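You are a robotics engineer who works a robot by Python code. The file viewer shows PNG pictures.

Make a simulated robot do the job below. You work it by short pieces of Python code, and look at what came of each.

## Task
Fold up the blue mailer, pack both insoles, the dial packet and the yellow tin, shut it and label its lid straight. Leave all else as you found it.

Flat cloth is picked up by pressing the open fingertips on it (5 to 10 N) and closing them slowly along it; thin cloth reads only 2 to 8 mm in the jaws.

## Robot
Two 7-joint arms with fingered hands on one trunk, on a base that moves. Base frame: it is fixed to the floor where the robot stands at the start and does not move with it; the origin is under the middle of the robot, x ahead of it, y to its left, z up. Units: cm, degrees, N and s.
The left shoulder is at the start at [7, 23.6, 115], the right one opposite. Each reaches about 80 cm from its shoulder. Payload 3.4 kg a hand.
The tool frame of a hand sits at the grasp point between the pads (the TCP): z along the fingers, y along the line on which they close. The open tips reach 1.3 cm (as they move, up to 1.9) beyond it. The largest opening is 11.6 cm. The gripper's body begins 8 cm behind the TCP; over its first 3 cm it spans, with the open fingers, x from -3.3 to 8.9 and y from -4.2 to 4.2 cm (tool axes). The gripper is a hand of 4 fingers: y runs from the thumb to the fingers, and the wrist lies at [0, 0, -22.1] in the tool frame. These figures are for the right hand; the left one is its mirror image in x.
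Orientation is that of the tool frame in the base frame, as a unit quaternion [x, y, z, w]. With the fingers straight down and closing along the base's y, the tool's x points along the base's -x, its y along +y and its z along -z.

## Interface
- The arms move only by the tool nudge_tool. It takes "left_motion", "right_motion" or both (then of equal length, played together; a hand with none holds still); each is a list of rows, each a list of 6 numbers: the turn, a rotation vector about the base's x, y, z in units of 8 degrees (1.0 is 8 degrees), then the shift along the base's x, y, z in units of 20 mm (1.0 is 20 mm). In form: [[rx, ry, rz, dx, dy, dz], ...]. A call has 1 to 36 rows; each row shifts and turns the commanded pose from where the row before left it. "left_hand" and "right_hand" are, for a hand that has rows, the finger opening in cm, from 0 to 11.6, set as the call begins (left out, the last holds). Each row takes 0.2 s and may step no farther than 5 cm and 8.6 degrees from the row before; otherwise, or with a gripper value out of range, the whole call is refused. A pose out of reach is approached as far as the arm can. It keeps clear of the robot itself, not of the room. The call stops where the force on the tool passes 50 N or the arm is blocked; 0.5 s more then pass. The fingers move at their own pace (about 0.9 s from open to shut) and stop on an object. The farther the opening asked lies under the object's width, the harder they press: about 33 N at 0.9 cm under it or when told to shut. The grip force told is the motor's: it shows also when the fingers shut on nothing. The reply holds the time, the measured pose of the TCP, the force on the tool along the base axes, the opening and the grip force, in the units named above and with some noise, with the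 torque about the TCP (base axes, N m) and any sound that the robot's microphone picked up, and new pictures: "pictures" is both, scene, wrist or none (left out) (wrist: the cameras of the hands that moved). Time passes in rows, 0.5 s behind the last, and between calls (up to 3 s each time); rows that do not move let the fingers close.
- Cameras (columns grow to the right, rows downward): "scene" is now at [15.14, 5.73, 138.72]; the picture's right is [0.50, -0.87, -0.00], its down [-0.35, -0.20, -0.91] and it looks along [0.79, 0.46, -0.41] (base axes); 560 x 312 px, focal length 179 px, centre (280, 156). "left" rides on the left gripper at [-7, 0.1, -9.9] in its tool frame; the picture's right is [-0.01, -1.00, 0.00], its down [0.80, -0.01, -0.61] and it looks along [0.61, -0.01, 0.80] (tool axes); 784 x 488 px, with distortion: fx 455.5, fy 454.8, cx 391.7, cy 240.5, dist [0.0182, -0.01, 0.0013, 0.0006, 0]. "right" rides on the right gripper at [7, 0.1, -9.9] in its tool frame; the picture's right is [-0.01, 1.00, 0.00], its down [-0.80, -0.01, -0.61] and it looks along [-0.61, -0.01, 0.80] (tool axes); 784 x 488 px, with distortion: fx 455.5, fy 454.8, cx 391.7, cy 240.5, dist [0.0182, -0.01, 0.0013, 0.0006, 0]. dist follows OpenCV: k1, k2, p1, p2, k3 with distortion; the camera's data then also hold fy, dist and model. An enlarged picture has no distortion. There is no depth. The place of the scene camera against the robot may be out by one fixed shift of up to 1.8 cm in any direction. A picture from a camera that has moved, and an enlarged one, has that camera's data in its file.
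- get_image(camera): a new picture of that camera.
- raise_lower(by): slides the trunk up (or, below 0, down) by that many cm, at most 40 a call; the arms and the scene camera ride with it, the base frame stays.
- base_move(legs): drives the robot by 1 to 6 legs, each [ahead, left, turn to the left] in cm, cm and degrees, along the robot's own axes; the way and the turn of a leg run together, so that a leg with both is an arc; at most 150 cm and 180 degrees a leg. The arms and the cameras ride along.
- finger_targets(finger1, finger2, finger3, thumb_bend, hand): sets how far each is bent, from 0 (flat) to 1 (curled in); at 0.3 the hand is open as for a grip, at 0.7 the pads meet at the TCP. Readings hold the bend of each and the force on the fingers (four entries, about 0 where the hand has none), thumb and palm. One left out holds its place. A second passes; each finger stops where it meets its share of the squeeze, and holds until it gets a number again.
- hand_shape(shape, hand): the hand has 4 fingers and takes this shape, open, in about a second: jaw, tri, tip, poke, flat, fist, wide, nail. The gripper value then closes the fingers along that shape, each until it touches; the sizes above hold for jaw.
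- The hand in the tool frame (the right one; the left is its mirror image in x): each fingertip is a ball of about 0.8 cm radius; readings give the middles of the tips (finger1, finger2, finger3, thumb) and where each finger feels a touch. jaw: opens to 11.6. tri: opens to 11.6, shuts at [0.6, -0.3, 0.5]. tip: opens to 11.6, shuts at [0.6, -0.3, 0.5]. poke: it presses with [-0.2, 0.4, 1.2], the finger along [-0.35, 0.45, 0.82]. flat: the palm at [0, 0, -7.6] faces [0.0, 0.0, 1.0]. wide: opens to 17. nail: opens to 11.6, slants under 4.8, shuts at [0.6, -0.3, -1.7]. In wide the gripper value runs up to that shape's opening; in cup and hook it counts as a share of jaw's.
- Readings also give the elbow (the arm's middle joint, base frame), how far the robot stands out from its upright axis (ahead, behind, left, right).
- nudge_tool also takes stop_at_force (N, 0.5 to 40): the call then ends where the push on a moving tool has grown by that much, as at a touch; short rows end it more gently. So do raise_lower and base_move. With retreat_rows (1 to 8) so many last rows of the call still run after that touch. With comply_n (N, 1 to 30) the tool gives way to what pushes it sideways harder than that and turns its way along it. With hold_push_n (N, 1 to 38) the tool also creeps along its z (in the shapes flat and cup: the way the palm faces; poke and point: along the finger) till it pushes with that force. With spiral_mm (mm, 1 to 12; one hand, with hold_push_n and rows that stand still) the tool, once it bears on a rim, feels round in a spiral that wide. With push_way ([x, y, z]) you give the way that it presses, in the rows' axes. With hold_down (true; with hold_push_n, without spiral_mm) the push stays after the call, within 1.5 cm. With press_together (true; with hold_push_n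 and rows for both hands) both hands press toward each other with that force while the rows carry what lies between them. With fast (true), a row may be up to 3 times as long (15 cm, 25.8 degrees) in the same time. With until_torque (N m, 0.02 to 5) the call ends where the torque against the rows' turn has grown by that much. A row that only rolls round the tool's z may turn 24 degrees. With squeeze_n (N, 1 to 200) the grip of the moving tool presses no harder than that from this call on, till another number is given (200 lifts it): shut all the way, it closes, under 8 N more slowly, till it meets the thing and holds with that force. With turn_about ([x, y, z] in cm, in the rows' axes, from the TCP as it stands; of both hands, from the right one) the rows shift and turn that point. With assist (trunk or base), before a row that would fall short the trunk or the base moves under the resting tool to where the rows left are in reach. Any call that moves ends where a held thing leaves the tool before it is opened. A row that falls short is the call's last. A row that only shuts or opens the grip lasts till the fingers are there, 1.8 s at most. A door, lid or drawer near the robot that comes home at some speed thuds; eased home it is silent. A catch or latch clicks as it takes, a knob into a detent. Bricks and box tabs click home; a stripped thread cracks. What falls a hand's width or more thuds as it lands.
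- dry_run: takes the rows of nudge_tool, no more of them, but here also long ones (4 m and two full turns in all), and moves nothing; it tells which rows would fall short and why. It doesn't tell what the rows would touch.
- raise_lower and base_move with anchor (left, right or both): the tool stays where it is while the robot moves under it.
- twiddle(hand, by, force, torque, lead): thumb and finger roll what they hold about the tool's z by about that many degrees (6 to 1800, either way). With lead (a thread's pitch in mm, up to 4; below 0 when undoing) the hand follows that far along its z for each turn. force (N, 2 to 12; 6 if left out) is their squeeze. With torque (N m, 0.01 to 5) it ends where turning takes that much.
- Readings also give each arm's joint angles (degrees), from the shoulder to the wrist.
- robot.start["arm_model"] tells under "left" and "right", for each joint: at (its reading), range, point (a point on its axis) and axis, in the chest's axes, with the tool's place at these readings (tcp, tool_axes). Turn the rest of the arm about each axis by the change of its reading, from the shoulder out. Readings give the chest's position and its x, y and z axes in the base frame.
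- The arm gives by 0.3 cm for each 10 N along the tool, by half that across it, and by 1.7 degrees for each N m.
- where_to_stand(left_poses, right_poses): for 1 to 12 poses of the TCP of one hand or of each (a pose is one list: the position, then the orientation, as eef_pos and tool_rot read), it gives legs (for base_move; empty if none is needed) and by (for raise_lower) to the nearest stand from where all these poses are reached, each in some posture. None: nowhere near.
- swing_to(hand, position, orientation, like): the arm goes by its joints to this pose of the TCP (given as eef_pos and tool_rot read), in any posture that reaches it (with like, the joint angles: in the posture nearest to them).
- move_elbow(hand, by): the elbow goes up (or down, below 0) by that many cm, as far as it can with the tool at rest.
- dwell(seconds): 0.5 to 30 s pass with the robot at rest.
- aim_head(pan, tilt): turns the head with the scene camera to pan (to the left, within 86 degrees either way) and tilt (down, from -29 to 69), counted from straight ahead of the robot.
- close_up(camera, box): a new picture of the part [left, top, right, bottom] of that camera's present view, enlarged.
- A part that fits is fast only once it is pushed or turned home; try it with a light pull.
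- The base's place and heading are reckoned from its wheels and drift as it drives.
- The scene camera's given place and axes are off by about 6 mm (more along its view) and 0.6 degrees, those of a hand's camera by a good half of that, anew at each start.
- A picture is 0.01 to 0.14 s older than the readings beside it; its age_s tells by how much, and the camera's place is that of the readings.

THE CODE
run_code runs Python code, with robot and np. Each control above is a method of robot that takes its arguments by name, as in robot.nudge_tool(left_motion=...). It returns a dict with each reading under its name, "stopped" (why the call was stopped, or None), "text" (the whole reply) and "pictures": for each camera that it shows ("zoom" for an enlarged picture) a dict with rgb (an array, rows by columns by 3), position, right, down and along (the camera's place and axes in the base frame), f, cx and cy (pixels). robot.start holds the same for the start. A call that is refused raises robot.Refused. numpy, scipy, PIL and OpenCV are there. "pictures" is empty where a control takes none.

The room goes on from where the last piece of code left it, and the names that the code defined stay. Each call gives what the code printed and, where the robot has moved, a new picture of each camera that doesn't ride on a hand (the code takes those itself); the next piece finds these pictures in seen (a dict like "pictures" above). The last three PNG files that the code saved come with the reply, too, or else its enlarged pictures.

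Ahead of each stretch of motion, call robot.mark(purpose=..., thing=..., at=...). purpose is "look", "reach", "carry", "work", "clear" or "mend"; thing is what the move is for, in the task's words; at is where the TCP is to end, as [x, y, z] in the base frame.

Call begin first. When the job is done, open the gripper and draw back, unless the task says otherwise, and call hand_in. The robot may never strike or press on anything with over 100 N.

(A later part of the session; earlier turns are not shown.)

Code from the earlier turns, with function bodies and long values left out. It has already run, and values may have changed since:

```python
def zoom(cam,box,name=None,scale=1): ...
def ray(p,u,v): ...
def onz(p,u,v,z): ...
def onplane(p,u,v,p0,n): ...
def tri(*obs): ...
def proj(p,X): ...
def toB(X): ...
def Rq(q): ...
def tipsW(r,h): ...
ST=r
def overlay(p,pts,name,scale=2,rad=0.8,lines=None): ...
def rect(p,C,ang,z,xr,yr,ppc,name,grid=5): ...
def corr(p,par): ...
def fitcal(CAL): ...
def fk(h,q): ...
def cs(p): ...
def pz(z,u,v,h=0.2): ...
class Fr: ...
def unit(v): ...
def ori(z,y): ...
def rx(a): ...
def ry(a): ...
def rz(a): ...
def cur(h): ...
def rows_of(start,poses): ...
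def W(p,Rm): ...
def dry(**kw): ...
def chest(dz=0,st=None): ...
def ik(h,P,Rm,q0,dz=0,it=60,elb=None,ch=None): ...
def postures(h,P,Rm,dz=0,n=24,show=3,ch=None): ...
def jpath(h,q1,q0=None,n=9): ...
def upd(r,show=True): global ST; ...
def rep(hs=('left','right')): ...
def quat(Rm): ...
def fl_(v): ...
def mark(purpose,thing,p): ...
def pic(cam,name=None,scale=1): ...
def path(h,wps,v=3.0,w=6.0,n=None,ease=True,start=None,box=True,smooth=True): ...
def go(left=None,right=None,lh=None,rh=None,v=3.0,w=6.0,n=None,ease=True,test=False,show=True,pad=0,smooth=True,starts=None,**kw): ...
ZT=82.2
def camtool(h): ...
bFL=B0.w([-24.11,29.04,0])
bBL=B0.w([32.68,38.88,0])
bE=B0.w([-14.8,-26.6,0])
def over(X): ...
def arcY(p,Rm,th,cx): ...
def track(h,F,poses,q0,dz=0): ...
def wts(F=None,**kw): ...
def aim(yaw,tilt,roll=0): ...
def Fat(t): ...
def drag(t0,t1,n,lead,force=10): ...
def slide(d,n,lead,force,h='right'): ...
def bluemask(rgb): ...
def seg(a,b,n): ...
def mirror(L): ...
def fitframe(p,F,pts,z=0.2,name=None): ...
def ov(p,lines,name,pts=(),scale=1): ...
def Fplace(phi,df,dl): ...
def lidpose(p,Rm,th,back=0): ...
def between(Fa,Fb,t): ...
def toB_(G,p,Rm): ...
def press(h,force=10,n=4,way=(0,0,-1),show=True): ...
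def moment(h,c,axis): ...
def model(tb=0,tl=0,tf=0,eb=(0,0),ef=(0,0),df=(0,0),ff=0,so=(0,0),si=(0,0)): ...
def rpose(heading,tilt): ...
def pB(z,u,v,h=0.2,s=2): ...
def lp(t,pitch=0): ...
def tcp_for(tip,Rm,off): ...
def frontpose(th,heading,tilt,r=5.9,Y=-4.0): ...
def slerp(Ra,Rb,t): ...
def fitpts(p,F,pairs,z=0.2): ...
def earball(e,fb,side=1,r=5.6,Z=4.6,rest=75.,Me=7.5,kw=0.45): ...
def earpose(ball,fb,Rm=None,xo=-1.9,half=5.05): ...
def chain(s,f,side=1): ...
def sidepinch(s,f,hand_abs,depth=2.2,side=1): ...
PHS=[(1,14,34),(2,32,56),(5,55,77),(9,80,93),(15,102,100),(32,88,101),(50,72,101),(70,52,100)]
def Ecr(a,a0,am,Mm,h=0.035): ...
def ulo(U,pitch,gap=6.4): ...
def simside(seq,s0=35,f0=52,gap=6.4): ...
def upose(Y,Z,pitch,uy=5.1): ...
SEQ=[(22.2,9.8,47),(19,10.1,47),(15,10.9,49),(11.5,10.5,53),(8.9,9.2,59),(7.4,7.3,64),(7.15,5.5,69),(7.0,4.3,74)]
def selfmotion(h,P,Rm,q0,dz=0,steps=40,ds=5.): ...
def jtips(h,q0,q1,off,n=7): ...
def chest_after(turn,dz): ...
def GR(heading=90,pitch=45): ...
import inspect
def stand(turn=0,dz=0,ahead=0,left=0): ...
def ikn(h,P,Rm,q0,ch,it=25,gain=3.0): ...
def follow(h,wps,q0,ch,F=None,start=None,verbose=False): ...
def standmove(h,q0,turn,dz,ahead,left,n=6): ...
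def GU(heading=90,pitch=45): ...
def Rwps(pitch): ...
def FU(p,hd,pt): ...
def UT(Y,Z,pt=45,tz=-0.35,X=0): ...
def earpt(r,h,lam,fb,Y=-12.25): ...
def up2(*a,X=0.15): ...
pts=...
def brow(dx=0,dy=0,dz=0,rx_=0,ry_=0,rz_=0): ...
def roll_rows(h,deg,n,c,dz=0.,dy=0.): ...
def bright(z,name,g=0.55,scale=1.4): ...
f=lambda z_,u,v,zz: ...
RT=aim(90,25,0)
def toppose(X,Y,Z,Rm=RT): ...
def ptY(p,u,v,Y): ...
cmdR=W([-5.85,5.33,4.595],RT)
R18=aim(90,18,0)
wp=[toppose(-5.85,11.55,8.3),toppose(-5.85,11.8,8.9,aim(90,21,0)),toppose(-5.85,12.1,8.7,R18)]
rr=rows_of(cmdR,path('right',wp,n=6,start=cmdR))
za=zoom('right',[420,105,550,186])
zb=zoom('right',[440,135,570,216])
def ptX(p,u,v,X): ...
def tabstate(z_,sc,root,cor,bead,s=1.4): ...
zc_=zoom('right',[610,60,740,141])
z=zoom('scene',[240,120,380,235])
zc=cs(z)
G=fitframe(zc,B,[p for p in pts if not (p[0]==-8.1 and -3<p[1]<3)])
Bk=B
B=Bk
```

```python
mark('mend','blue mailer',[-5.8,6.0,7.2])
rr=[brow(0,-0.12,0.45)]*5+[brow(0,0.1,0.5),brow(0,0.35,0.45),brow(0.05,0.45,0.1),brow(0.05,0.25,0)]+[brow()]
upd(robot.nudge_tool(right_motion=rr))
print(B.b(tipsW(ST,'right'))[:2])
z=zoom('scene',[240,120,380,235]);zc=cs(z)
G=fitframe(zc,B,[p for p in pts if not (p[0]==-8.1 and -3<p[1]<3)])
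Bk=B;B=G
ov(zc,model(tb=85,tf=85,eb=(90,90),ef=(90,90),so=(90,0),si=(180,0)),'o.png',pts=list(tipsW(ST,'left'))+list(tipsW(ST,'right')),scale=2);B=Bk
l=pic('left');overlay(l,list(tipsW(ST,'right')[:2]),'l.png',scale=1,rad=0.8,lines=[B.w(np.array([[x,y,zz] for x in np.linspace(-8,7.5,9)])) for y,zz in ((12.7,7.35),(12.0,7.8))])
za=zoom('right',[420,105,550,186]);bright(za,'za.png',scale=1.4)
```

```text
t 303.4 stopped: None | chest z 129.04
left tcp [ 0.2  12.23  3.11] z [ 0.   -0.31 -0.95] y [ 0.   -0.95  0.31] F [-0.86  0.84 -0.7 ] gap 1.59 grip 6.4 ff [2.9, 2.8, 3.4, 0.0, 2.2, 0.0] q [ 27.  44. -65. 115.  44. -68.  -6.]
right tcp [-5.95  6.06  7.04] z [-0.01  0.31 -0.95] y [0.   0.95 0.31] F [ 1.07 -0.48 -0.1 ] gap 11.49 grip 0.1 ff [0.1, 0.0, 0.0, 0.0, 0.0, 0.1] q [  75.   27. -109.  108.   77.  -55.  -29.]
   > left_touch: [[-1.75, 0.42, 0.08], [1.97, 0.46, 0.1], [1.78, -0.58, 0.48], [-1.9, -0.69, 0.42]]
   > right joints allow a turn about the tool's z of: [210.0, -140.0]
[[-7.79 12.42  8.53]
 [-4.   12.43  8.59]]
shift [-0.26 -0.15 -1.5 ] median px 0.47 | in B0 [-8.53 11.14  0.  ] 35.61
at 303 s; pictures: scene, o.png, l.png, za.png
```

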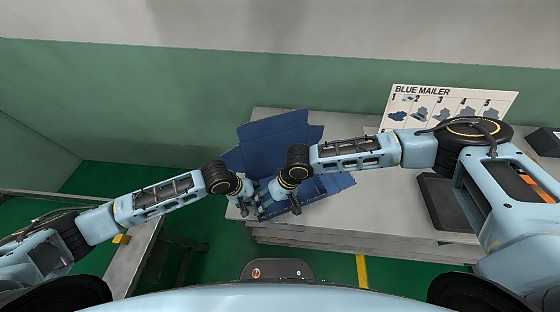

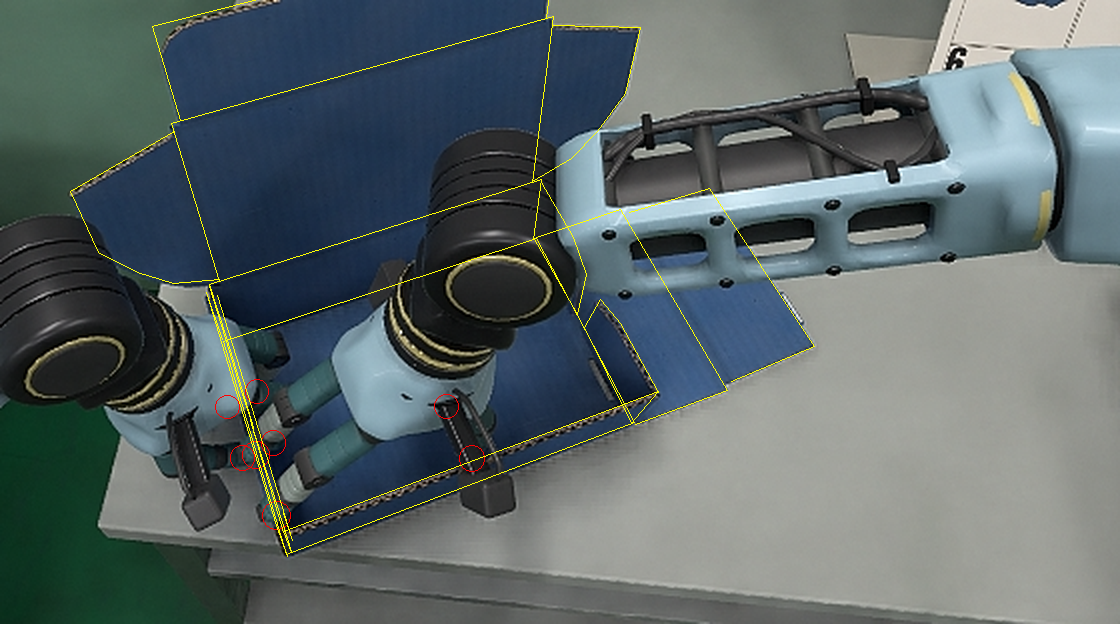

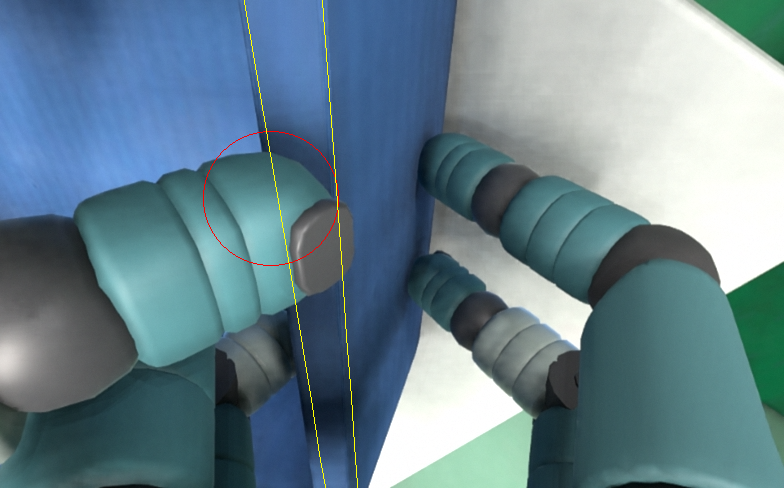

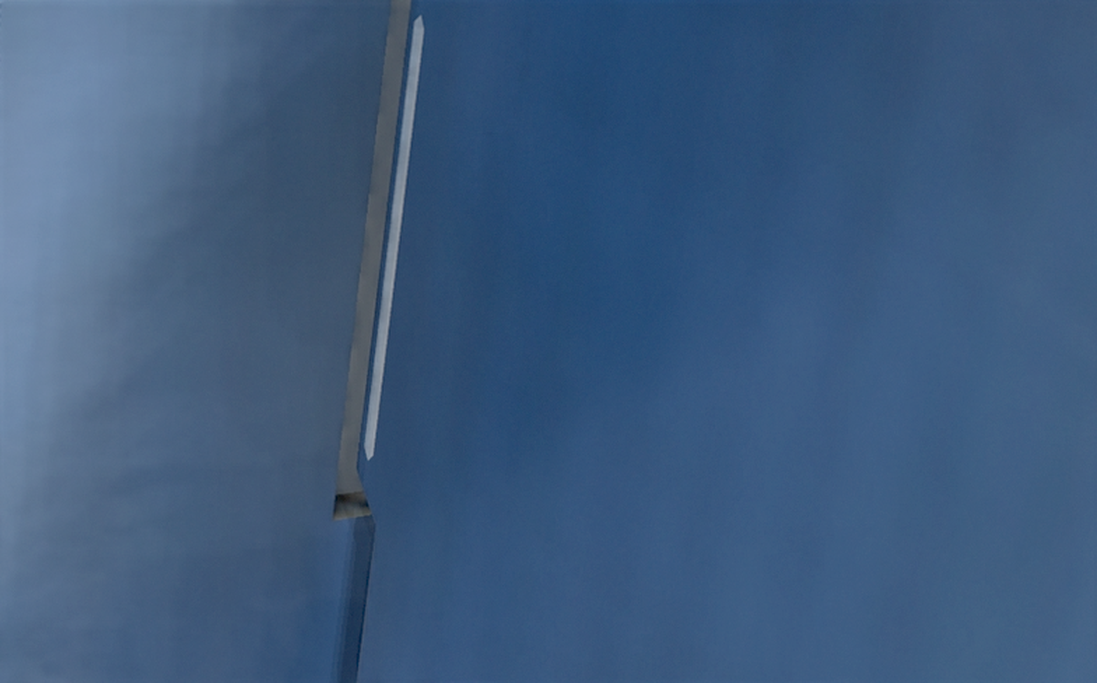

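```python
B=G
def rtouch():
    P,Rm=cur('right');out=[]
    for c,t in zip(ST['right_fingertips'],ST['right_touch']):
        if t is not None: out.append((B.b(P+Rm@np.array(c)).round(2).tolist(),(B.R.T@Rm@(np.array(t)-np.array(c))).round(2).tolist()))
    print(out)
mark('work','blue mailer',[-5.6,5.6,5.6])
upd(robot.nudge_tool(right_motion=[brow(0,-0.07,-0.24)]*5+[brow()]*2,stop_at_force=30));rtouch()
zb=zoom('right',[425,120,555,201]);bright(zb,'zb.png',scale=1.4)
l=pic('left','l.png')
```

```text
t 305.5 stopped: None | chest z 129.11
left tcp [ 0.14 12.38  3.09] z [ 0.01 -0.31 -0.95] y [ 0.03 -0.95  0.31] F [-0.31 -1.21  1.2 ] gap 1.72 grip 6.3 ff [3.0, 3.0, 3.4, 0.0, 1.5, 0.0] q [ 27.  44. -65. 114.  44. -68.  -6.]
right tcp [-5.75  5.79  6.22] z [-0.01  0.33 -0.95] y [-0.02  0.95  0.33] F [-0.57  1.89  8.9 ] gap 11.69 grip 0.0 ff [4.6, 4.3, 0.0, 0.1, 0.1, 0.0] q [  74.   28. -109.  107.   77.  -53.  -31.]
   > left_touch: [[-1.87, 0.39, 0.05], [1.83, 0.47, 0.12], [1.81, -0.57, 0.53], [-1.85, -0.68, 0.51]]
   > right_touch: [[1.9, 6.52, 0.75], [-1.79, 6.4, 0.82], -, -]
   > right joints allow a turn about the tool's z of: [210.0, -140.0]
[([-7.86, 12.3, 8.18], [0.04, -0.15, -0.54]), ([-4.01, 12.28, 8.13], [-0.12, -0.12, -0.61])]
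at 306 s; pictures: scene, zb.png, l.png
```

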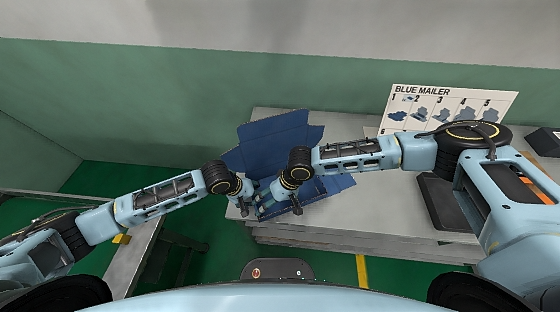

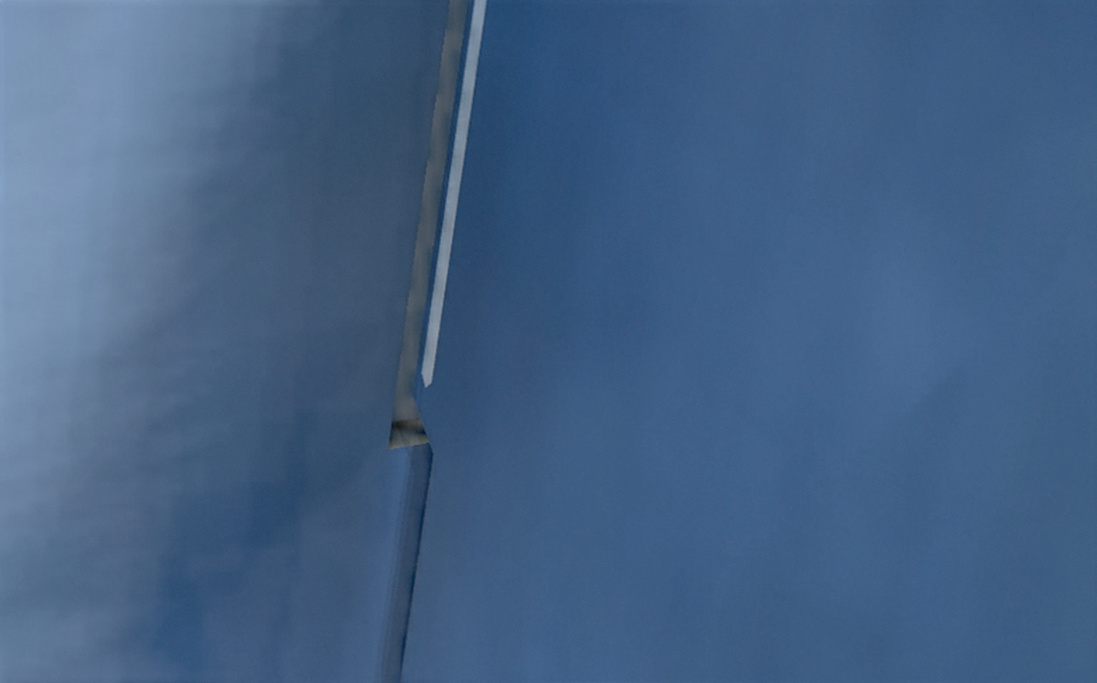

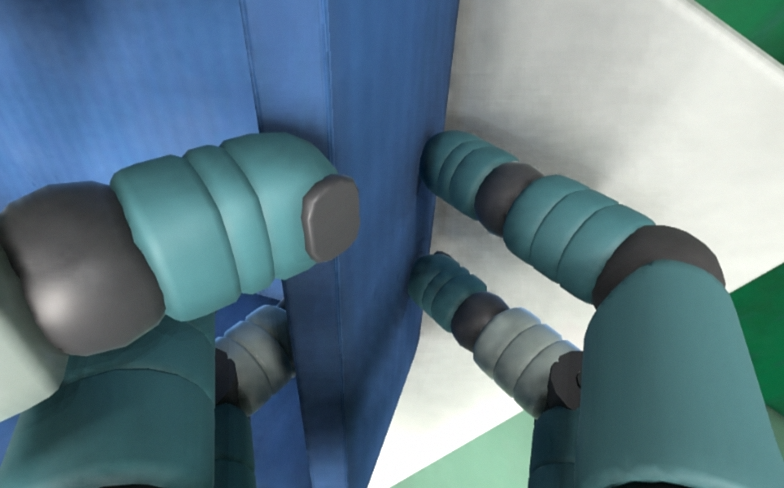

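```python
upd(robot.nudge_tool(right_motion=[brow(0,-0.065,-0.24)]*9+[brow()]*2,stop_at_force=30));rtouch()
zb=zoom('right',[440,135,570,216]);bright(zb,'zb.png',scale=1.4)
l=pic('left','l.png')
```

```text
t 308.4 stopped: None | chest z 129.11
left tcp [-0.05 12.31  3.06] z [ 0.01 -0.31 -0.95] y [ 0.03 -0.95  0.31] F [ 3.4  -2.06  0.5 ] gap 1.67 grip 6.7 ff [3.7, 3.4, 3.1, 0.1, 1.5, 0.0] q [ 28.  44. -65. 114.  44. -68.  -6.]
right tcp [-5.65  5.54  5.46] z [-0.    0.39 -0.92] y [-0.03  0.92  0.39] F [-3.13  4.13 38.9 ] gap 11.62 grip 0.1 ff [19.8, 19.0, 0.1, 0.0, 0.0, 0.0] q [  72.   30. -109.  106.   79.  -49.  -37.]
   > left_touch: [[-1.82, 0.44, 0.07], [1.92, 0.59, 0.05], [1.81, -0.62, 0.58], [-1.74, -0.72, 0.51]]
   > right_touch: [[1.99, 6.9, 0.54], [-1.93, 6.8, 0.73], -, -]
   > right joints allow a turn about the tool's z of: [210.0, -140.0]
   > heard: click, click
[([-7.81, 12.11, 7.98], [-0.05, -0.07, -0.36]), ([-3.95, 12.21, 7.9], [0.01, -0.06, -0.47])]
at 308 s; pictures: scene, zb.png, l.png
```

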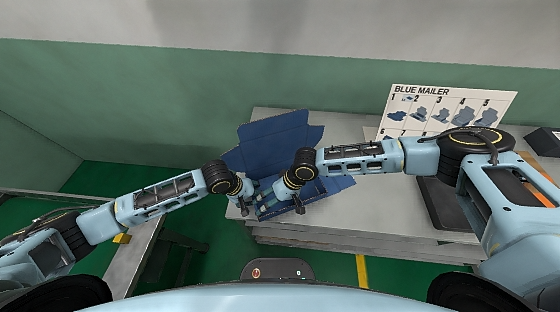

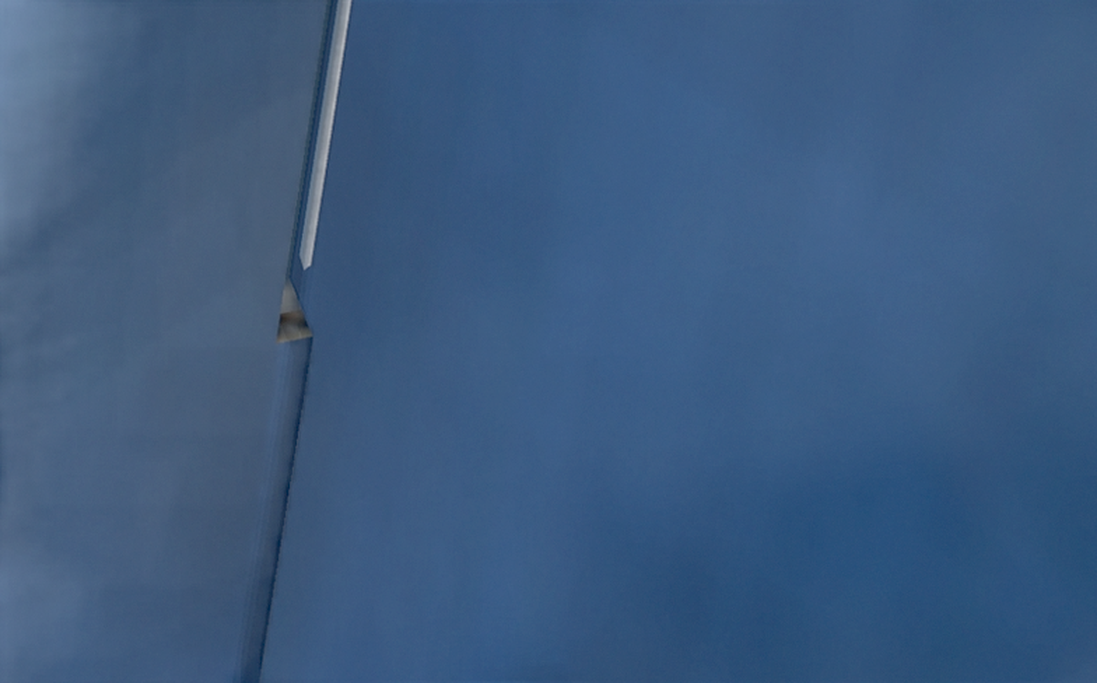

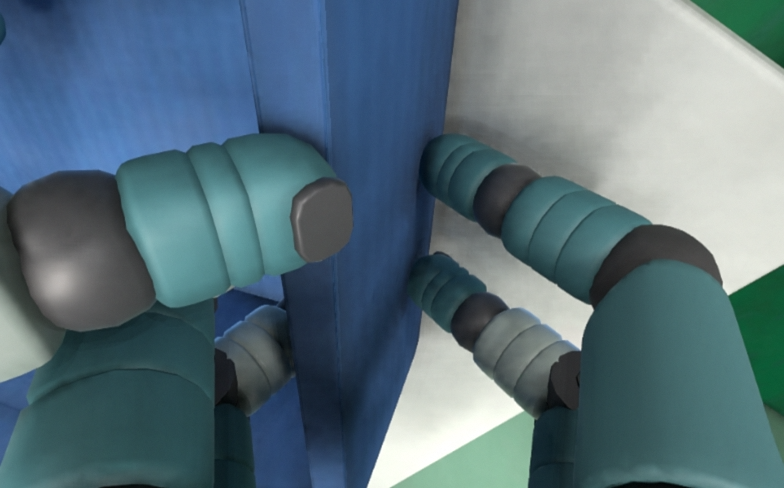

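```python
tabstate(zb,(277,342),(313,337),(289,278),(306,269))
mark('work','blue mailer',B.b(cur('left')[0])-[0,0,0.3])
upd(robot.nudge_tool(left_motion=[brow()]*2+[brow(0,0,-0.2)]*5+[brow()]*2,left_hand=0,squeeze_n=15,stop_at_force=32));rtouch()
zb=zoom('right',[440,135,570,216]);bright(zb,'zb.png',scale=1.4)
```

```text
[-3.15 11.38  0.3 ] cam [-12.4   1.5  14.5] root dY 0.07 dZ 0.20 | corner dY 0.05 dZ -0.05 | bead dY 0.07 dZ 0.05
t 310.7 stopped: None | chest z 129.11
left tcp [ 0.04 12.34  2.74] z [ 0.02 -0.31 -0.95] y [ 0.03 -0.95  0.31] F [ 3.07 -0.66 17.8 ] gap 1.74 grip 15.3 ff [12.6, 12.6, 13.9, 0.1, 10.4, 0.1] q [ 27.  43. -65. 113.  44. -68.  -7.]
right tcp [-5.65  5.89  5.73] z [-0.    0.39 -0.92] y [-0.03  0.92  0.39] F [-0.23  9.62 43.7 ] gap 11.51 grip 0.2 ff [23.1, 20.5, 0.1, 0.0, 0.1, 0.0] q [  72.   30. -109.  106.   80.  -49.  -37.]
   > left_touch: [[-1.78, 0.44, 0.11], [1.89, 0.51, 0.07], [1.82, -0.49, 0.24], [-1.9, -0.53, 0.31]]
   > right_touch: [[1.88, 6.39, 0.94], [-1.84, 6.35, 0.95], -, -]
   > left joints allow a turn about the tool's z of: [210.0, -230.0]
[([-7.68, 12.08, 7.82], [-0.04, 0.0, -0.47]), ([-3.92, 12.23, 7.81], [-0.08, -0.07, -0.44])]
at 311 s; pictures: scene, zb.png
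```

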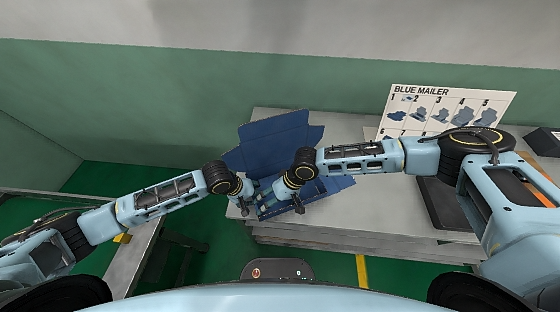

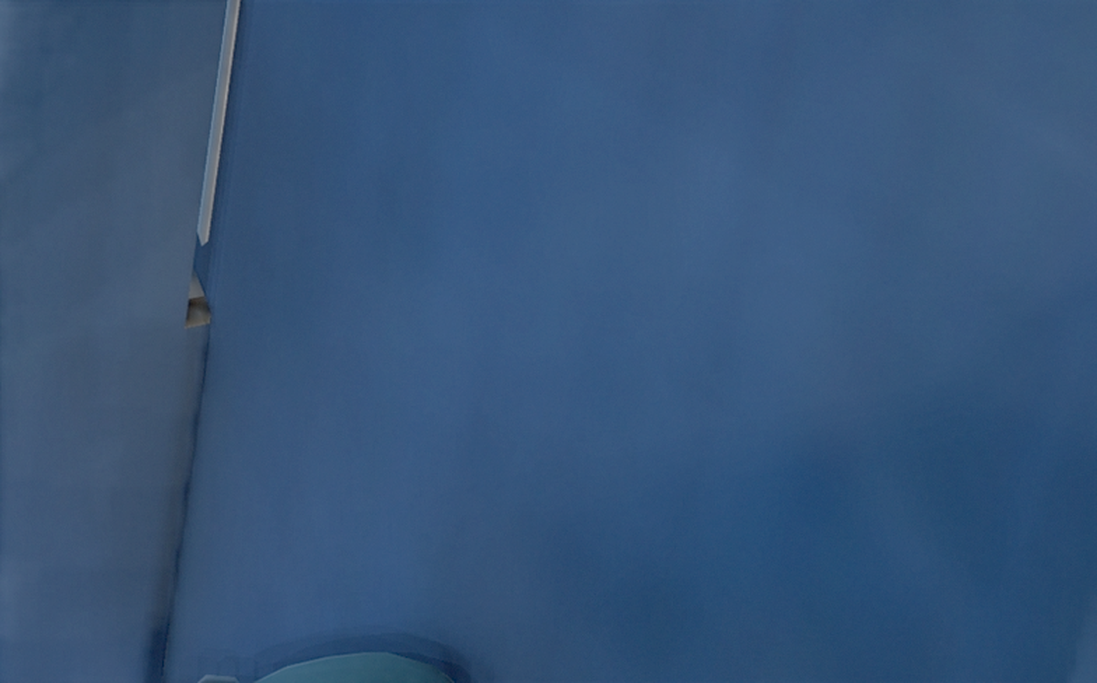

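```python
mark('clear','blue mailer',[-5.6,5.8,8.0])
upd(robot.nudge_tool(right_motion=[brow(0,0.2,0.9)]*4+[brow(0,0,0.7),brow()],left_motion=[brow(0,0,0.14)]*4+[brow()]*2),show=False)
upd(robot.nudge_tool(left_motion=[brow()]*3,left_hand=2.4))
zb=zoom('right',[415,95,545,176]);bright(zb,'zb.png',scale=1.4)
r_=pic('right','r.png');l=pic('left','l.png')
```

```text
t 314.9 stopped: None | chest z 128.75
left tcp [ 0.15 12.29  2.69] z [ 0.01 -0.31 -0.95] y [ 0.03 -0.95  0.31] F [-0.81 -1.02  0.8 ] gap 2.2 grip 0.0 ff [0.0, 0.0, 0.1, 0.0, 0.4, 0.1] q [ 27.  44. -65. 114.  44. -68.  -6.]
right tcp [-5.73  5.72  8.12] z [-0.01  0.31 -0.95] y [-0.02  0.95  0.31] F [-0.2  -0.22 -0.2 ] gap 11.51 grip 0.1 ff [0.1, 0.1, 0.0, 0.0, 0.0, 0.1] q [  77.   28. -109.  110.   79.  -55.  -29.]
   > left_touch: [-, -, -, [-1.81, -0.62, 0.45]]
   > left joints allow a turn about the tool's z of: [210.0, -230.0]
at 315 s; pictures: scene, zb.png, r.png, l.png
```

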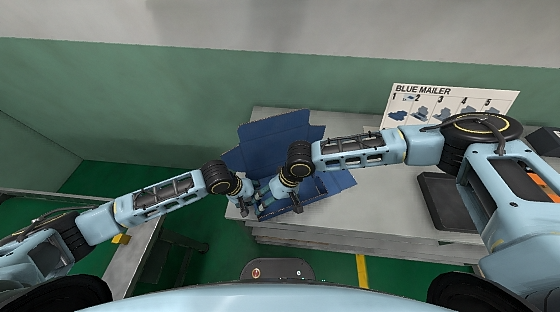

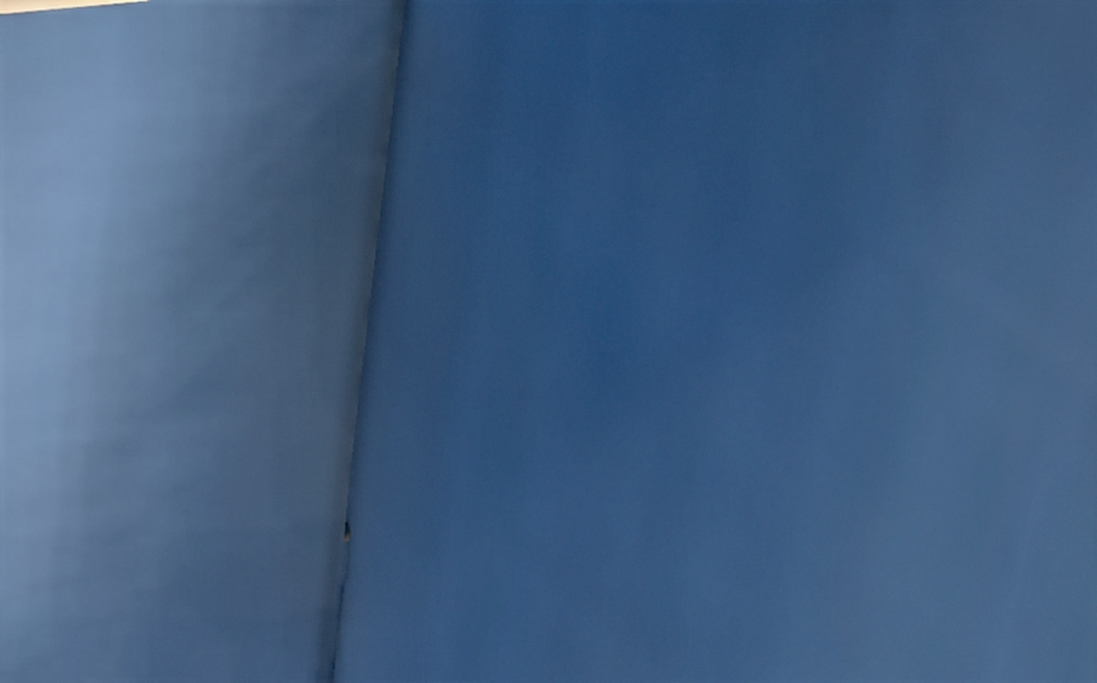

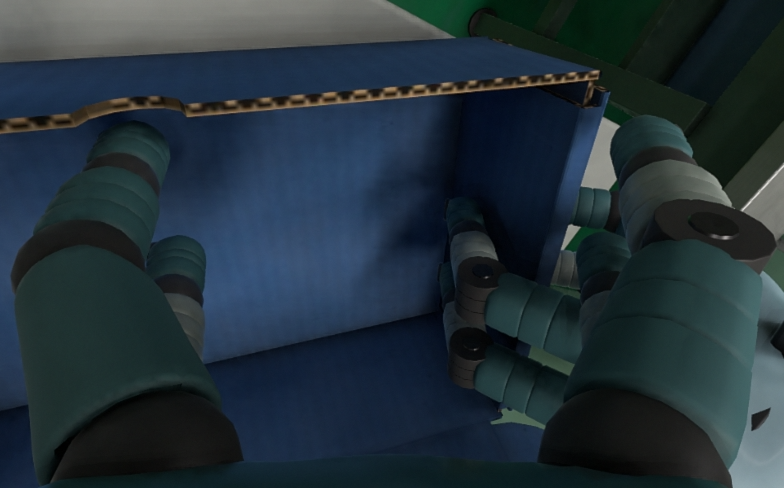

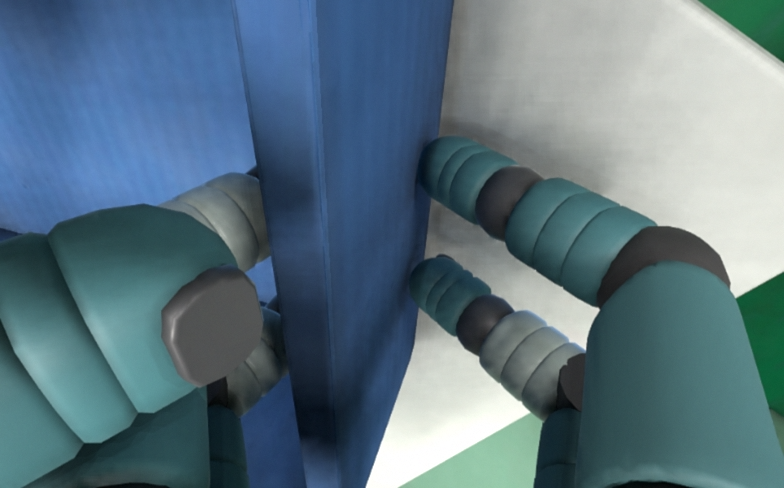

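```python
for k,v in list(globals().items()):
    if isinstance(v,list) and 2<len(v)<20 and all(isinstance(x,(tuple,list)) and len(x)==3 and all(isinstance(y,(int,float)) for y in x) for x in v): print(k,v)
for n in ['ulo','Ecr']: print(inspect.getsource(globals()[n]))
fr=unit((bE-bFL));dp=unit(bBL-bFL);print(np.degrees(np.arctan2(dp[1],dp[0])),np.degrees(np.arctan2(fr[1],fr[0]))+90)
s=pic('scene');sc=cs(s)
zs=zoom('scene',[200,90,560,290],'z1.png',2);zsc=cs(zs)
```

```text
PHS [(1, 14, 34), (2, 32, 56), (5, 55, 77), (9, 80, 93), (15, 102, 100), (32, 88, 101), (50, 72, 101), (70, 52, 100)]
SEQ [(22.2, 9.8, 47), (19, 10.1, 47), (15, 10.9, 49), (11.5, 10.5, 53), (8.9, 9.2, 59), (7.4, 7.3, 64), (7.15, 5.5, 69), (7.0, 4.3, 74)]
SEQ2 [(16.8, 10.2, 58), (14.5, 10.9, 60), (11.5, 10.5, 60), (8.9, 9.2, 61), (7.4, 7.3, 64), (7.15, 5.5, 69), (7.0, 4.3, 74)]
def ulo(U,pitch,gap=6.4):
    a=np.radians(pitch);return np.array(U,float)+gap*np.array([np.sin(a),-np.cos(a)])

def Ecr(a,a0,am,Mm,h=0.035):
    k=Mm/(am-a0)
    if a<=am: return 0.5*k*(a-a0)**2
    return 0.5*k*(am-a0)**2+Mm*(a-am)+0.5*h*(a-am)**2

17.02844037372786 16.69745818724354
at 315 s; pictures: z1.png
```

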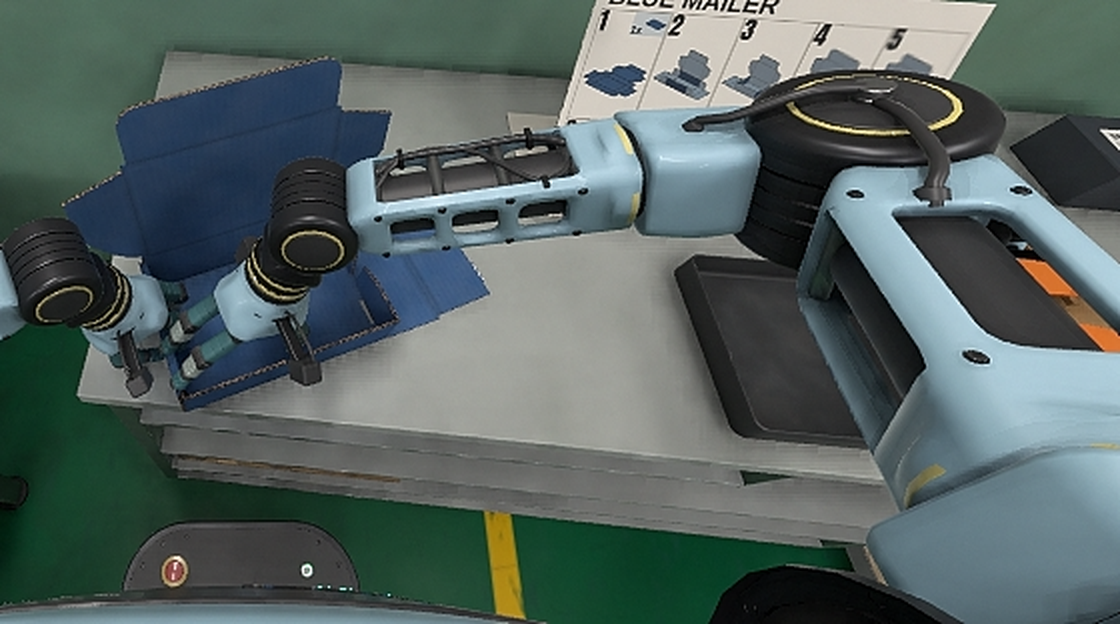

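```python
BN=Fr([bFL[0],bFL[1],ZT],np.radians(16.7))
print('box',BN.b(B.o),np.degrees(B.ang)-16.7,'robot',BN.b([*ST['robot x, y, heading'][:2],ZT]))
for nm,uv,zz in (('tray BL',(695,254),2),('tray L2',(675,275),2),('tray FL',(732,432),2),('front edge',(400,440),0),('front edge2',(860,478),0),('FL',(78,398),0),('card plate',(508,114),0)):
    print(nm,BN.b(onz(zsc,uv[0]/2,uv[1]/2,ZT+zz)).round(1))
MY=np.diag([1,-1,1.])
def mir(p,Rm): return np.array(p)*[1,-1,1],MY@Rm@np.diag([-1,1,1.])
def rpinch(s,f,ha,depth=2.2): return mir(*sidepinch(s,f,ha,depth))
def rup(Y,Z,pitch,uy=5.0): return mir(*upose(Y,Z,pitch,uy))
print(rpinch(0,0,8)[1].round(2),aim(90,82,0).round(2))
def tipT(p,Rm,a): c=np.array([0,12.7,0]);return c+rx(-a)@(np.array(p)-c),rx(-a)@Rm
RSEQ=[([0,-20,16],aim(90,25,0)),([0,-31,10],aim(90,55,0)),tipT(*rpinch(0,0,17),8)]+[rpinch(*x) for x in PHS[1:]]+[([0,-14,19],aim(90,5,0)),([0,-26,13],aim(90,40,0))]+[rup(*x) for x in SEQ]+[([0,-12.2,3.4],aim(90,2,0)),([0,-12.3,3.0],aim(90,18,0))]
LSEQ=[([0,12.3,3],aim(-90,18,0)),tipT([0,12.3,3],aim(-90,18,0),8),([0,12.3,3],aim(-90,18,0)),([0,12.3,11],aim(-90,10,0)),mir(*toppose(-5.7,12.3,8.2,R18))]
qL0,qR0=ST['left_joint angles'],ST['right_joint angles']
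for dep,lat,ang in ((14,-21,0),(14,-21,-10),(14,-26,0),(14,-26,-10),(14,-31,-5)):
  for dz in (0,-7):
    F=Fr(BN.w([dep,lat,0]),np.radians(16.7+ang));ch=stand(0,dz)
    ql,_=standmove('left',qL0,0,dz,0,0);qr,_=standmove('right',qR0,0,dz,0,0)
    q1,w1,m1=follow('left',LSEQ,ql,ch,F);q2,w2,m2=follow('right',RSEQ,qr,ch,F)
    print(dep,lat,ang,dz,'| L err %.1f m %.0f'%(w1,m1),np.round(q1),'| R err %.1f m %.0f'%(w2,m2),np.round(q2))
```

```text
box [ 12.41 -20.22   0.  ] 26.107799305470838 robot [-28.45 -21.35   0.  ]
tray BL [ 25.  -74.6   2. ]
tray L2 [ 21.7 -71.    2. ]
tray FL [  3. -71.   2.]
front edge [ -0.9 -36.2   0. ]
front edge2 [  0.1 -84.4   0. ]
FL [ 0.  -0.1  0. ]
card plate [ 49.4 -55.6   0. ]
[[-1.    0.    0.  ]
 [ 0.    0.14  0.99]
 [ 0.    0.99 -0.14]] [[-1.    0.    0.  ]
 [ 0.    0.14  0.99]
 [ 0.    0.99 -0.14]]
14 -21 0 0 | L err 0.0 m 33 [ 54.  13. -86.  94.  59. -70. -16.] | R err 0.0 m 9 [ 54.  55. -87. 104.  73. -54. -35.]
14 -21 0 -7 | L err 0.0 m 25 [ 65.  14. -87. 101.  69. -73. -10.] | R err 0.0 m 3 [ 66.  60. -91. 114.  79. -59. -31.]
14 -21 -10 0 | L err 0.0 m 34 [ 56.  15. -88.  95.  64. -70. -27.] | R err 4.1 m 0 [ 51.  58. -87. 111.  64. -53. -18.]
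14 -21 -10 -7 | L err 0.0 m 25 [ 67.  16. -89. 102.  74. -72. -21.] | R err 5.5 m 0 [ 66.  63. -94. 121.  72. -57. -15.]
14 -26 0 0 | L err 0.0 m 26 [ 55.   3. -88.  85.  59. -70. -15.] | R err 0.0 m 8 [ 49.  62. -82. 105.  76. -54. -44.]
14 -26 0 -7 | L err 0.0 m 26 [ 67.   4. -89.  93.  69. -72.  -8.] | R err 0.0 m 2 [ 63.  68. -88. 114.  83. -59. -40.]
14 -26 -10 0 | L err 0.0 m 28 [ 57.   5. -89.  86.  64. -69. -25.] | R err 5.4 m 0 [ 46.  66. -83. 112.  68. -51. -27.]
14 -26 -10 -7 | L err 0.0 m 26 [ 68.   6. -91.  94.  74. -72. -19.] | R err 6.0 m 0 [ 64.  72. -92. 121.  76. -55. -24.]
14 -31 -5 0 | L err 0.0 m 16 [ 56.  -7. -90.  75.  63. -68. -20.] | R err 0.2 m 0 [ 43.  70. -77. 107.  78. -51. -46.]
14 -31 -5 -7 | L err 0.0 m 18 [ 68.  -5. -91.  83.  73. -71. -13.] | R err 3.2 m 0 [ 59.  77. -85. 117.  85. -56. -43.]
at 315 s; pictures: none, as the robot has not moved
```

```python
F=Fr(BN.w([14,-22,0]),np.radians(16.7));follow('right',RSEQ,qR0,stand(),F,verbose=True)
for dep,lat,ang in ((17,-22,0),(17,-22,5),(20,-22,0),(17,-25,6)):
  for dz in (0,4):
    F=Fr(BN.w([dep,lat,0]),np.radians(16.7+ang));ch=stand(0,dz)
    ql,_=standmove('left',qL0,0,dz,0,0);qr,_=standmove('right',qR0,0,dz,0,0)
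    q1,w1,m1=follow('left',LSEQ,ql,ch,F);q2,w2,m2=follow('right',RSEQ,qr,ch,F)
    print(dep,lat,ang,dz,'| L err %.1f m %.0f'%(w1,m1),np.round(q1),'| R err %.1f m %.0f'%(w2,m2),np.round(q2))
```

```text
[  0 -20  16] [ 74.  80. -93. 117. 100. -59. -54.] err 0.0 m 27 elbow [-23. -48.  44.]
     [  0 -31  10] [  50.   79.  -88.   77.  154.  -67. -122.] err 0.0 m 10 elbow [-24. -48.  41.]
     [ -0.  -25.4   5.6] [  30.   66.  -70.   67.  156.  -70. -127.] err 0.0 m 8 elbow [-23. -45.  35.]
     [ -0.  -24.8   3.7] [ 36.  74. -72.  94. 114. -48. -87.] err 0.0 m 50 elbow [-24. -47.  39.]
     [ -0.  -22.9   5.8] [ 47.  71. -76. 108.  78. -60. -49.] err 0.0 m 36 elbow [-21. -46.  39.]
     [  0.  -20.3   7.1] [ 53.  60. -80. 112.  63. -79. -31.] err 0.0 m 32 elbow [-17. -43.  37.]
     [  0.  -17.6   7.4] [ 57.  51. -83. 110.  60. -88. -24.] err 0.0 m 27 elbow [-14. -40.  36.]
     [  0.  -16.4   9.3] [ 60.  49. -84. 111.  62. -91. -21.] err 0.0 m 24 elbow [-13. -39.  37.]
     [  0.  -14.6  11. ] [ 64.  46. -86. 111.  64. -93. -19.] err 0.0 m 22 elbow [-12. -38.  38.]
     [  0.  -12.3  12.3] [ 67.  43. -87. 111.  67. -94. -16.] err 0.0 m 21 elbow [-11. -37.  38.]
     [  0 -14  19] [ 73.  60. -82. 120.  81. -84. -24.] err 0.0 m 24 elbow [-15. -42.  42.]
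     [  0 -26  13] [ 53.  85. -81. 101. 127. -55. -91.] err 0.0 m 37 elbow [-26. -48.  44.]
     [ -0.  -26.1   6.7] [  45.   78.  -81.   90.  134.  -52. -103.] err 0.0 m 30 elbow [-24. -47.  41.]
     [ -0.  -22.9   7. ] [ 44.  76. -80.  95. 129. -48. -97.] err 0.0 m 35 elbow [-23. -47.  40.]
     [ -0.  -19.    7.9] [ 46.  75. -79. 101. 119. -45. -84.] err 0.0 m 43 elbow [-23. -47.  40.]
     [ -0.  -15.7   7.8] [ 49.  71. -81. 105. 106. -44. -69.] err 0.0 m 39 elbow [-21. -46.  39.]
     [ -0.  -13.4   7. ] [ 52.  66. -84. 107.  93. -46. -54.] err 0.0 m 37 elbow [-19. -45.  38.]
     [ -0.  -12.1   5.5] [ 54.  61. -86. 107.  83. -49. -45.] err 0.0 m 37 elbow [-18. -43.  37.]
     [ -0.  -12.    4.1] [ 54.  58. -87. 106.  77. -52. -39.] err 0.0 m 38 elbow [-17. -42.  37.]
     [ -0.  -11.9   3.3] [ 55.  55. -88. 105.  72. -56. -34.] err 0.0 m 39 elbow [-16. -41.  36.]
     [  0.  -12.2   3.4] [ 59.  47. -91. 104.  64. -71. -23.] err 0.0 m 40 elbow [-13. -38.  36.]
     [  0.  -12.3   3. ] [ 53.  56. -87. 105.  74. -54. -37.] err 0.0 m 39 elbow [-17. -42.  36.]
17 -22 0 0 | L err 0.0 m 32 [ 56.   9. -86.  85.  63. -69. -21.] | R err 0.0 m 14 [ 54.  53. -85.  98.  77. -56. -42.]
17 -22 0 4 | L err 0.0 m 30 [ 51.   7. -85.  79.  59. -66. -25.] | R err 0.0 m 17 [ 48.  49. -82.  91.  75. -53. -45.]
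17 -22 5 0 | L err 0.0 m 31 [ 55.   8. -85.  85.  61. -69. -16.] | R err 0.0 m 21 [ 55.  50. -85.  93.  80. -58. -50.]
17 -22 5 4 | L err 0.0 m 29 [ 50.   6. -84.  79.  57. -66. -20.] | R err 0.2 m 12 [ 50.  47. -83.  86.  78. -55. -53.]
20 -22 0 0 | L err 0.0 m 29 [ 58.   6. -85.  77.  66. -68. -26.] | R err 0.0 m 19 [ 55.  49. -84.  90.  80. -57. -46.]
20 -22 0 4 | L err 0.0 m 27 [ 53.   4. -84.  71.  63. -65. -30.] | R err 0.0 m 22 [ 50.  45. -82.  83.  78. -54. -50.]
17 -25 6 0 | L err 0.0 m 25 [ 56.   2. -86.  79.  60. -68. -14.] | R err 0.0 m 19 [ 53.  54. -82.  93.  82. -58. -56.]
17 -25 6 4 | L err 0.0 m 23 [ 51.  -0. -85.  72.  56. -65. -18.] | R err 85.7 m 0 [  83.  -23.  -83.    2.   98.  -92. -172.]
at 315 s; pictures: none, as the robot has not moved
```

```python
z=zoom('scene',[240,120,380,235]);B=fitframe(cs(z),B,[p for p in pts if not (p[0]==-8.1 and -3<p[1]<3)])
mark('reach','blue mailer',B.b(cur('left')[0]))
rr=rows_of(cur('right'),path('right',[([-5.2,4.6,11.5],aim(90,18,0)),([-4.2,1.0,13.5],aim(90,19,0))],n=5,ease=False))
upd(robot.nudge_tool(right_motion=rr,left_motion=[brow()]*5,left_hand=0,right_hand=3.5,squeeze_n=20),show=False);rep(('left',))
F2=Fr(BN.w([17,-23,0]),np.radians(16.7))
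def Fmix(A,C,t): return Fr(A.o*(1-t)+C.o*t,A.ang*(1-t)+C.ang*t)
PL,RL=cur('left');pl,Rl=B.b(PL),B.R.T@RL
pp,Rp=tipT(*rpinch(0,0,25),8);pre=(pp+rx(-8)@np.array([0,-5.0,0.]),Rp)
n=16;ts=np.arange(1,n+1)/n;ts=ts-0.6*np.sin(2*np.pi*ts)/(2*np.pi)
rb=[(B.b(p),B.R.T@R_) for p,R_ in path('right',[([-2.5,-10,14.5],aim(90,25,0)),([-0.5,-24,12.5],aim(90,42,0)),([0,-30,8.5],aim(90,54,0)),pre],n=n)]
Lp=[(Fmix(B,F2,t).w(pl),Fmix(B,F2,t).wR(Rl)) for t in ts]
Rp_=[(Fmix(B,F2,t).w(p),Fmix(B,F2,t).wR(R_)) for t,(p,R_) in zip(ts,rb)]
a=dict(left_motion=rows_of(cur('left'),Lp),right_motion=rows_of(cur('right'),Rp_))
print(np.abs(np.linalg.norm(np.array(a['right_motion'])[:,3:],axis=1)*2).max(),np.linalg.norm(np.array(a['right_motion'])[:,:3],axis=1).max()*8,pre[0])
print(robot.dry_run(**a)['text'])
```

```text
shift [-0.03 -0.05 -0.57] median px 0.42 | in B0 [-8.53 11.08  0.  ] 35.04
t 316.5 stopped: None | chest z 128.82
left tcp [ 0.07 12.31  2.64] z [ 0.01 -0.3  -0.95] y [ 0.03 -0.95  0.3 ] F [0.41 0.3  0.8 ] gap 1.32 grip 19.9 ff [16.3, 17.3, 18.5, 0.0, 15.0, 0.0] q [ 27.  44. -65. 114.  44. -68.  -6.]
   > left_touch: [[-1.76, 0.28, 0.16], [1.97, 0.4, 0.16], [1.8, -0.6, 0.42], [-1.81, -0.76, 0.44]]
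   > left joints allow a turn about the tool's z of: [210.0, -230.0]
   > right joints allow a turn about the tool's z of: [210.0, -130.0]
2.9406795864872213 4.002316146963481 [ -0.   -30.34   6.39]
every row is in reach
left fingertips at the last pose, as now bent (base frame): [[38.1, 100.8, 84.6], [41.7, 101.8, 84.6], [41.1, 103.6, 84.0], [37.4, 102.6, 84.1]]
right fingertips at the last pose, as now bent (base frame): [[49.5, 62.3, 90.4], [53.1, 63.4, 90.5], [53.9, 60.8, 86.2], [50.3, 59.7, 86.3]]
at 316 s; pictures: scene, 521_zoom.png
```

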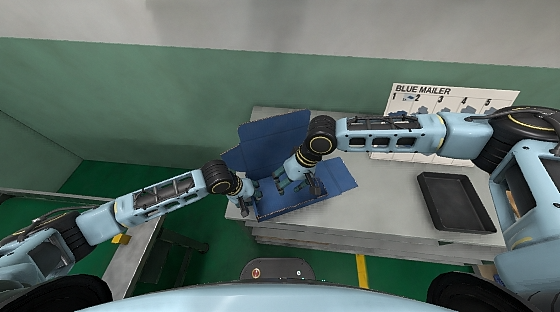

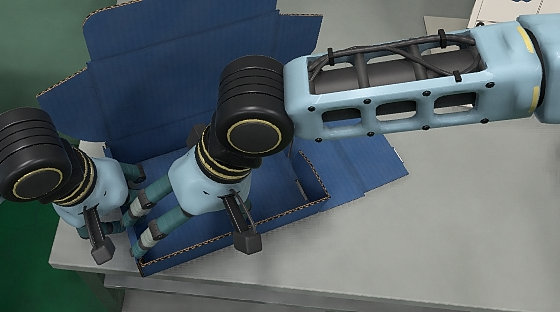

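```python
robot.mark(purpose='carry',thing='blue mailer',at=fl_(np.round(Lp[-1][0],1)))
r=robot.nudge_tool(**a);B=F2;upd(r)
z=zoom('scene',[240,110,400,235]);zc=cs(z)
G=fitframe(zc,B,pts);B=G
ov(zc,model(tb=85,tf=85,eb=(90,90),ef=(90,90),so=(90,0),si=(180,0)),'o.png',pts=list(tipsW(ST,'left'))+list(tipsW(ST,'right')),scale=2)
r_=pic('right');ov(r_,[l for l in model(tb=85,tf=85,eb=(90,90),ef=(90,90),so=(90,0),si=(180,0))][-2:],'r.png')
print(B.b(tipsW(ST,'left')))
```

```text
t 320.8 stopped: None | chest z 128.71
left tcp [-0.07 12.22  2.49] z [ 0.01 -0.3  -0.95] y [ 0.04 -0.95  0.3 ] F [-1.8   0.96  4.1 ] gap 1.33 grip 19.8 ff [16.9, 18.0, 20.4, 0.0, 15.3, 0.0] q [ 43.  28. -66.  84.  63. -71. -47.]
right tcp [ -0.01 -30.43   6.16] z [ 0.    0.84 -0.54] y [-0.01  0.54  0.84] F [0.11 0.38 0.  ] gap 3.55 grip 0.1 ff [0.0, 0.0, 0.1, 0.0, 0.0, 0.0] q [  49.   67.  -89.   58.  158.  -73. -128.]
   > left_touch: [[-1.81, 0.23, 0.18], [2.0, 0.37, 0.18], [1.84, -0.55, 0.51], [-1.87, -0.83, 0.41]]
   > left joints allow a turn about the tool's z of: [130.0, -250.0]
   > right joints allow a turn about the tool's z of: [300.0, -50.0]
shift [-0.31  0.04 -0.95] median px 0.35 | in B0 [-3.86  9.15  0.  ] 8.55
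[[-1.75 11.42  2.4 ]
 [ 2.02 11.28  2.38]
 [ 1.88 13.21  1.74]
 [-1.84 13.26  1.95]]
at 321 s; pictures: scene, o.png, r.png
```

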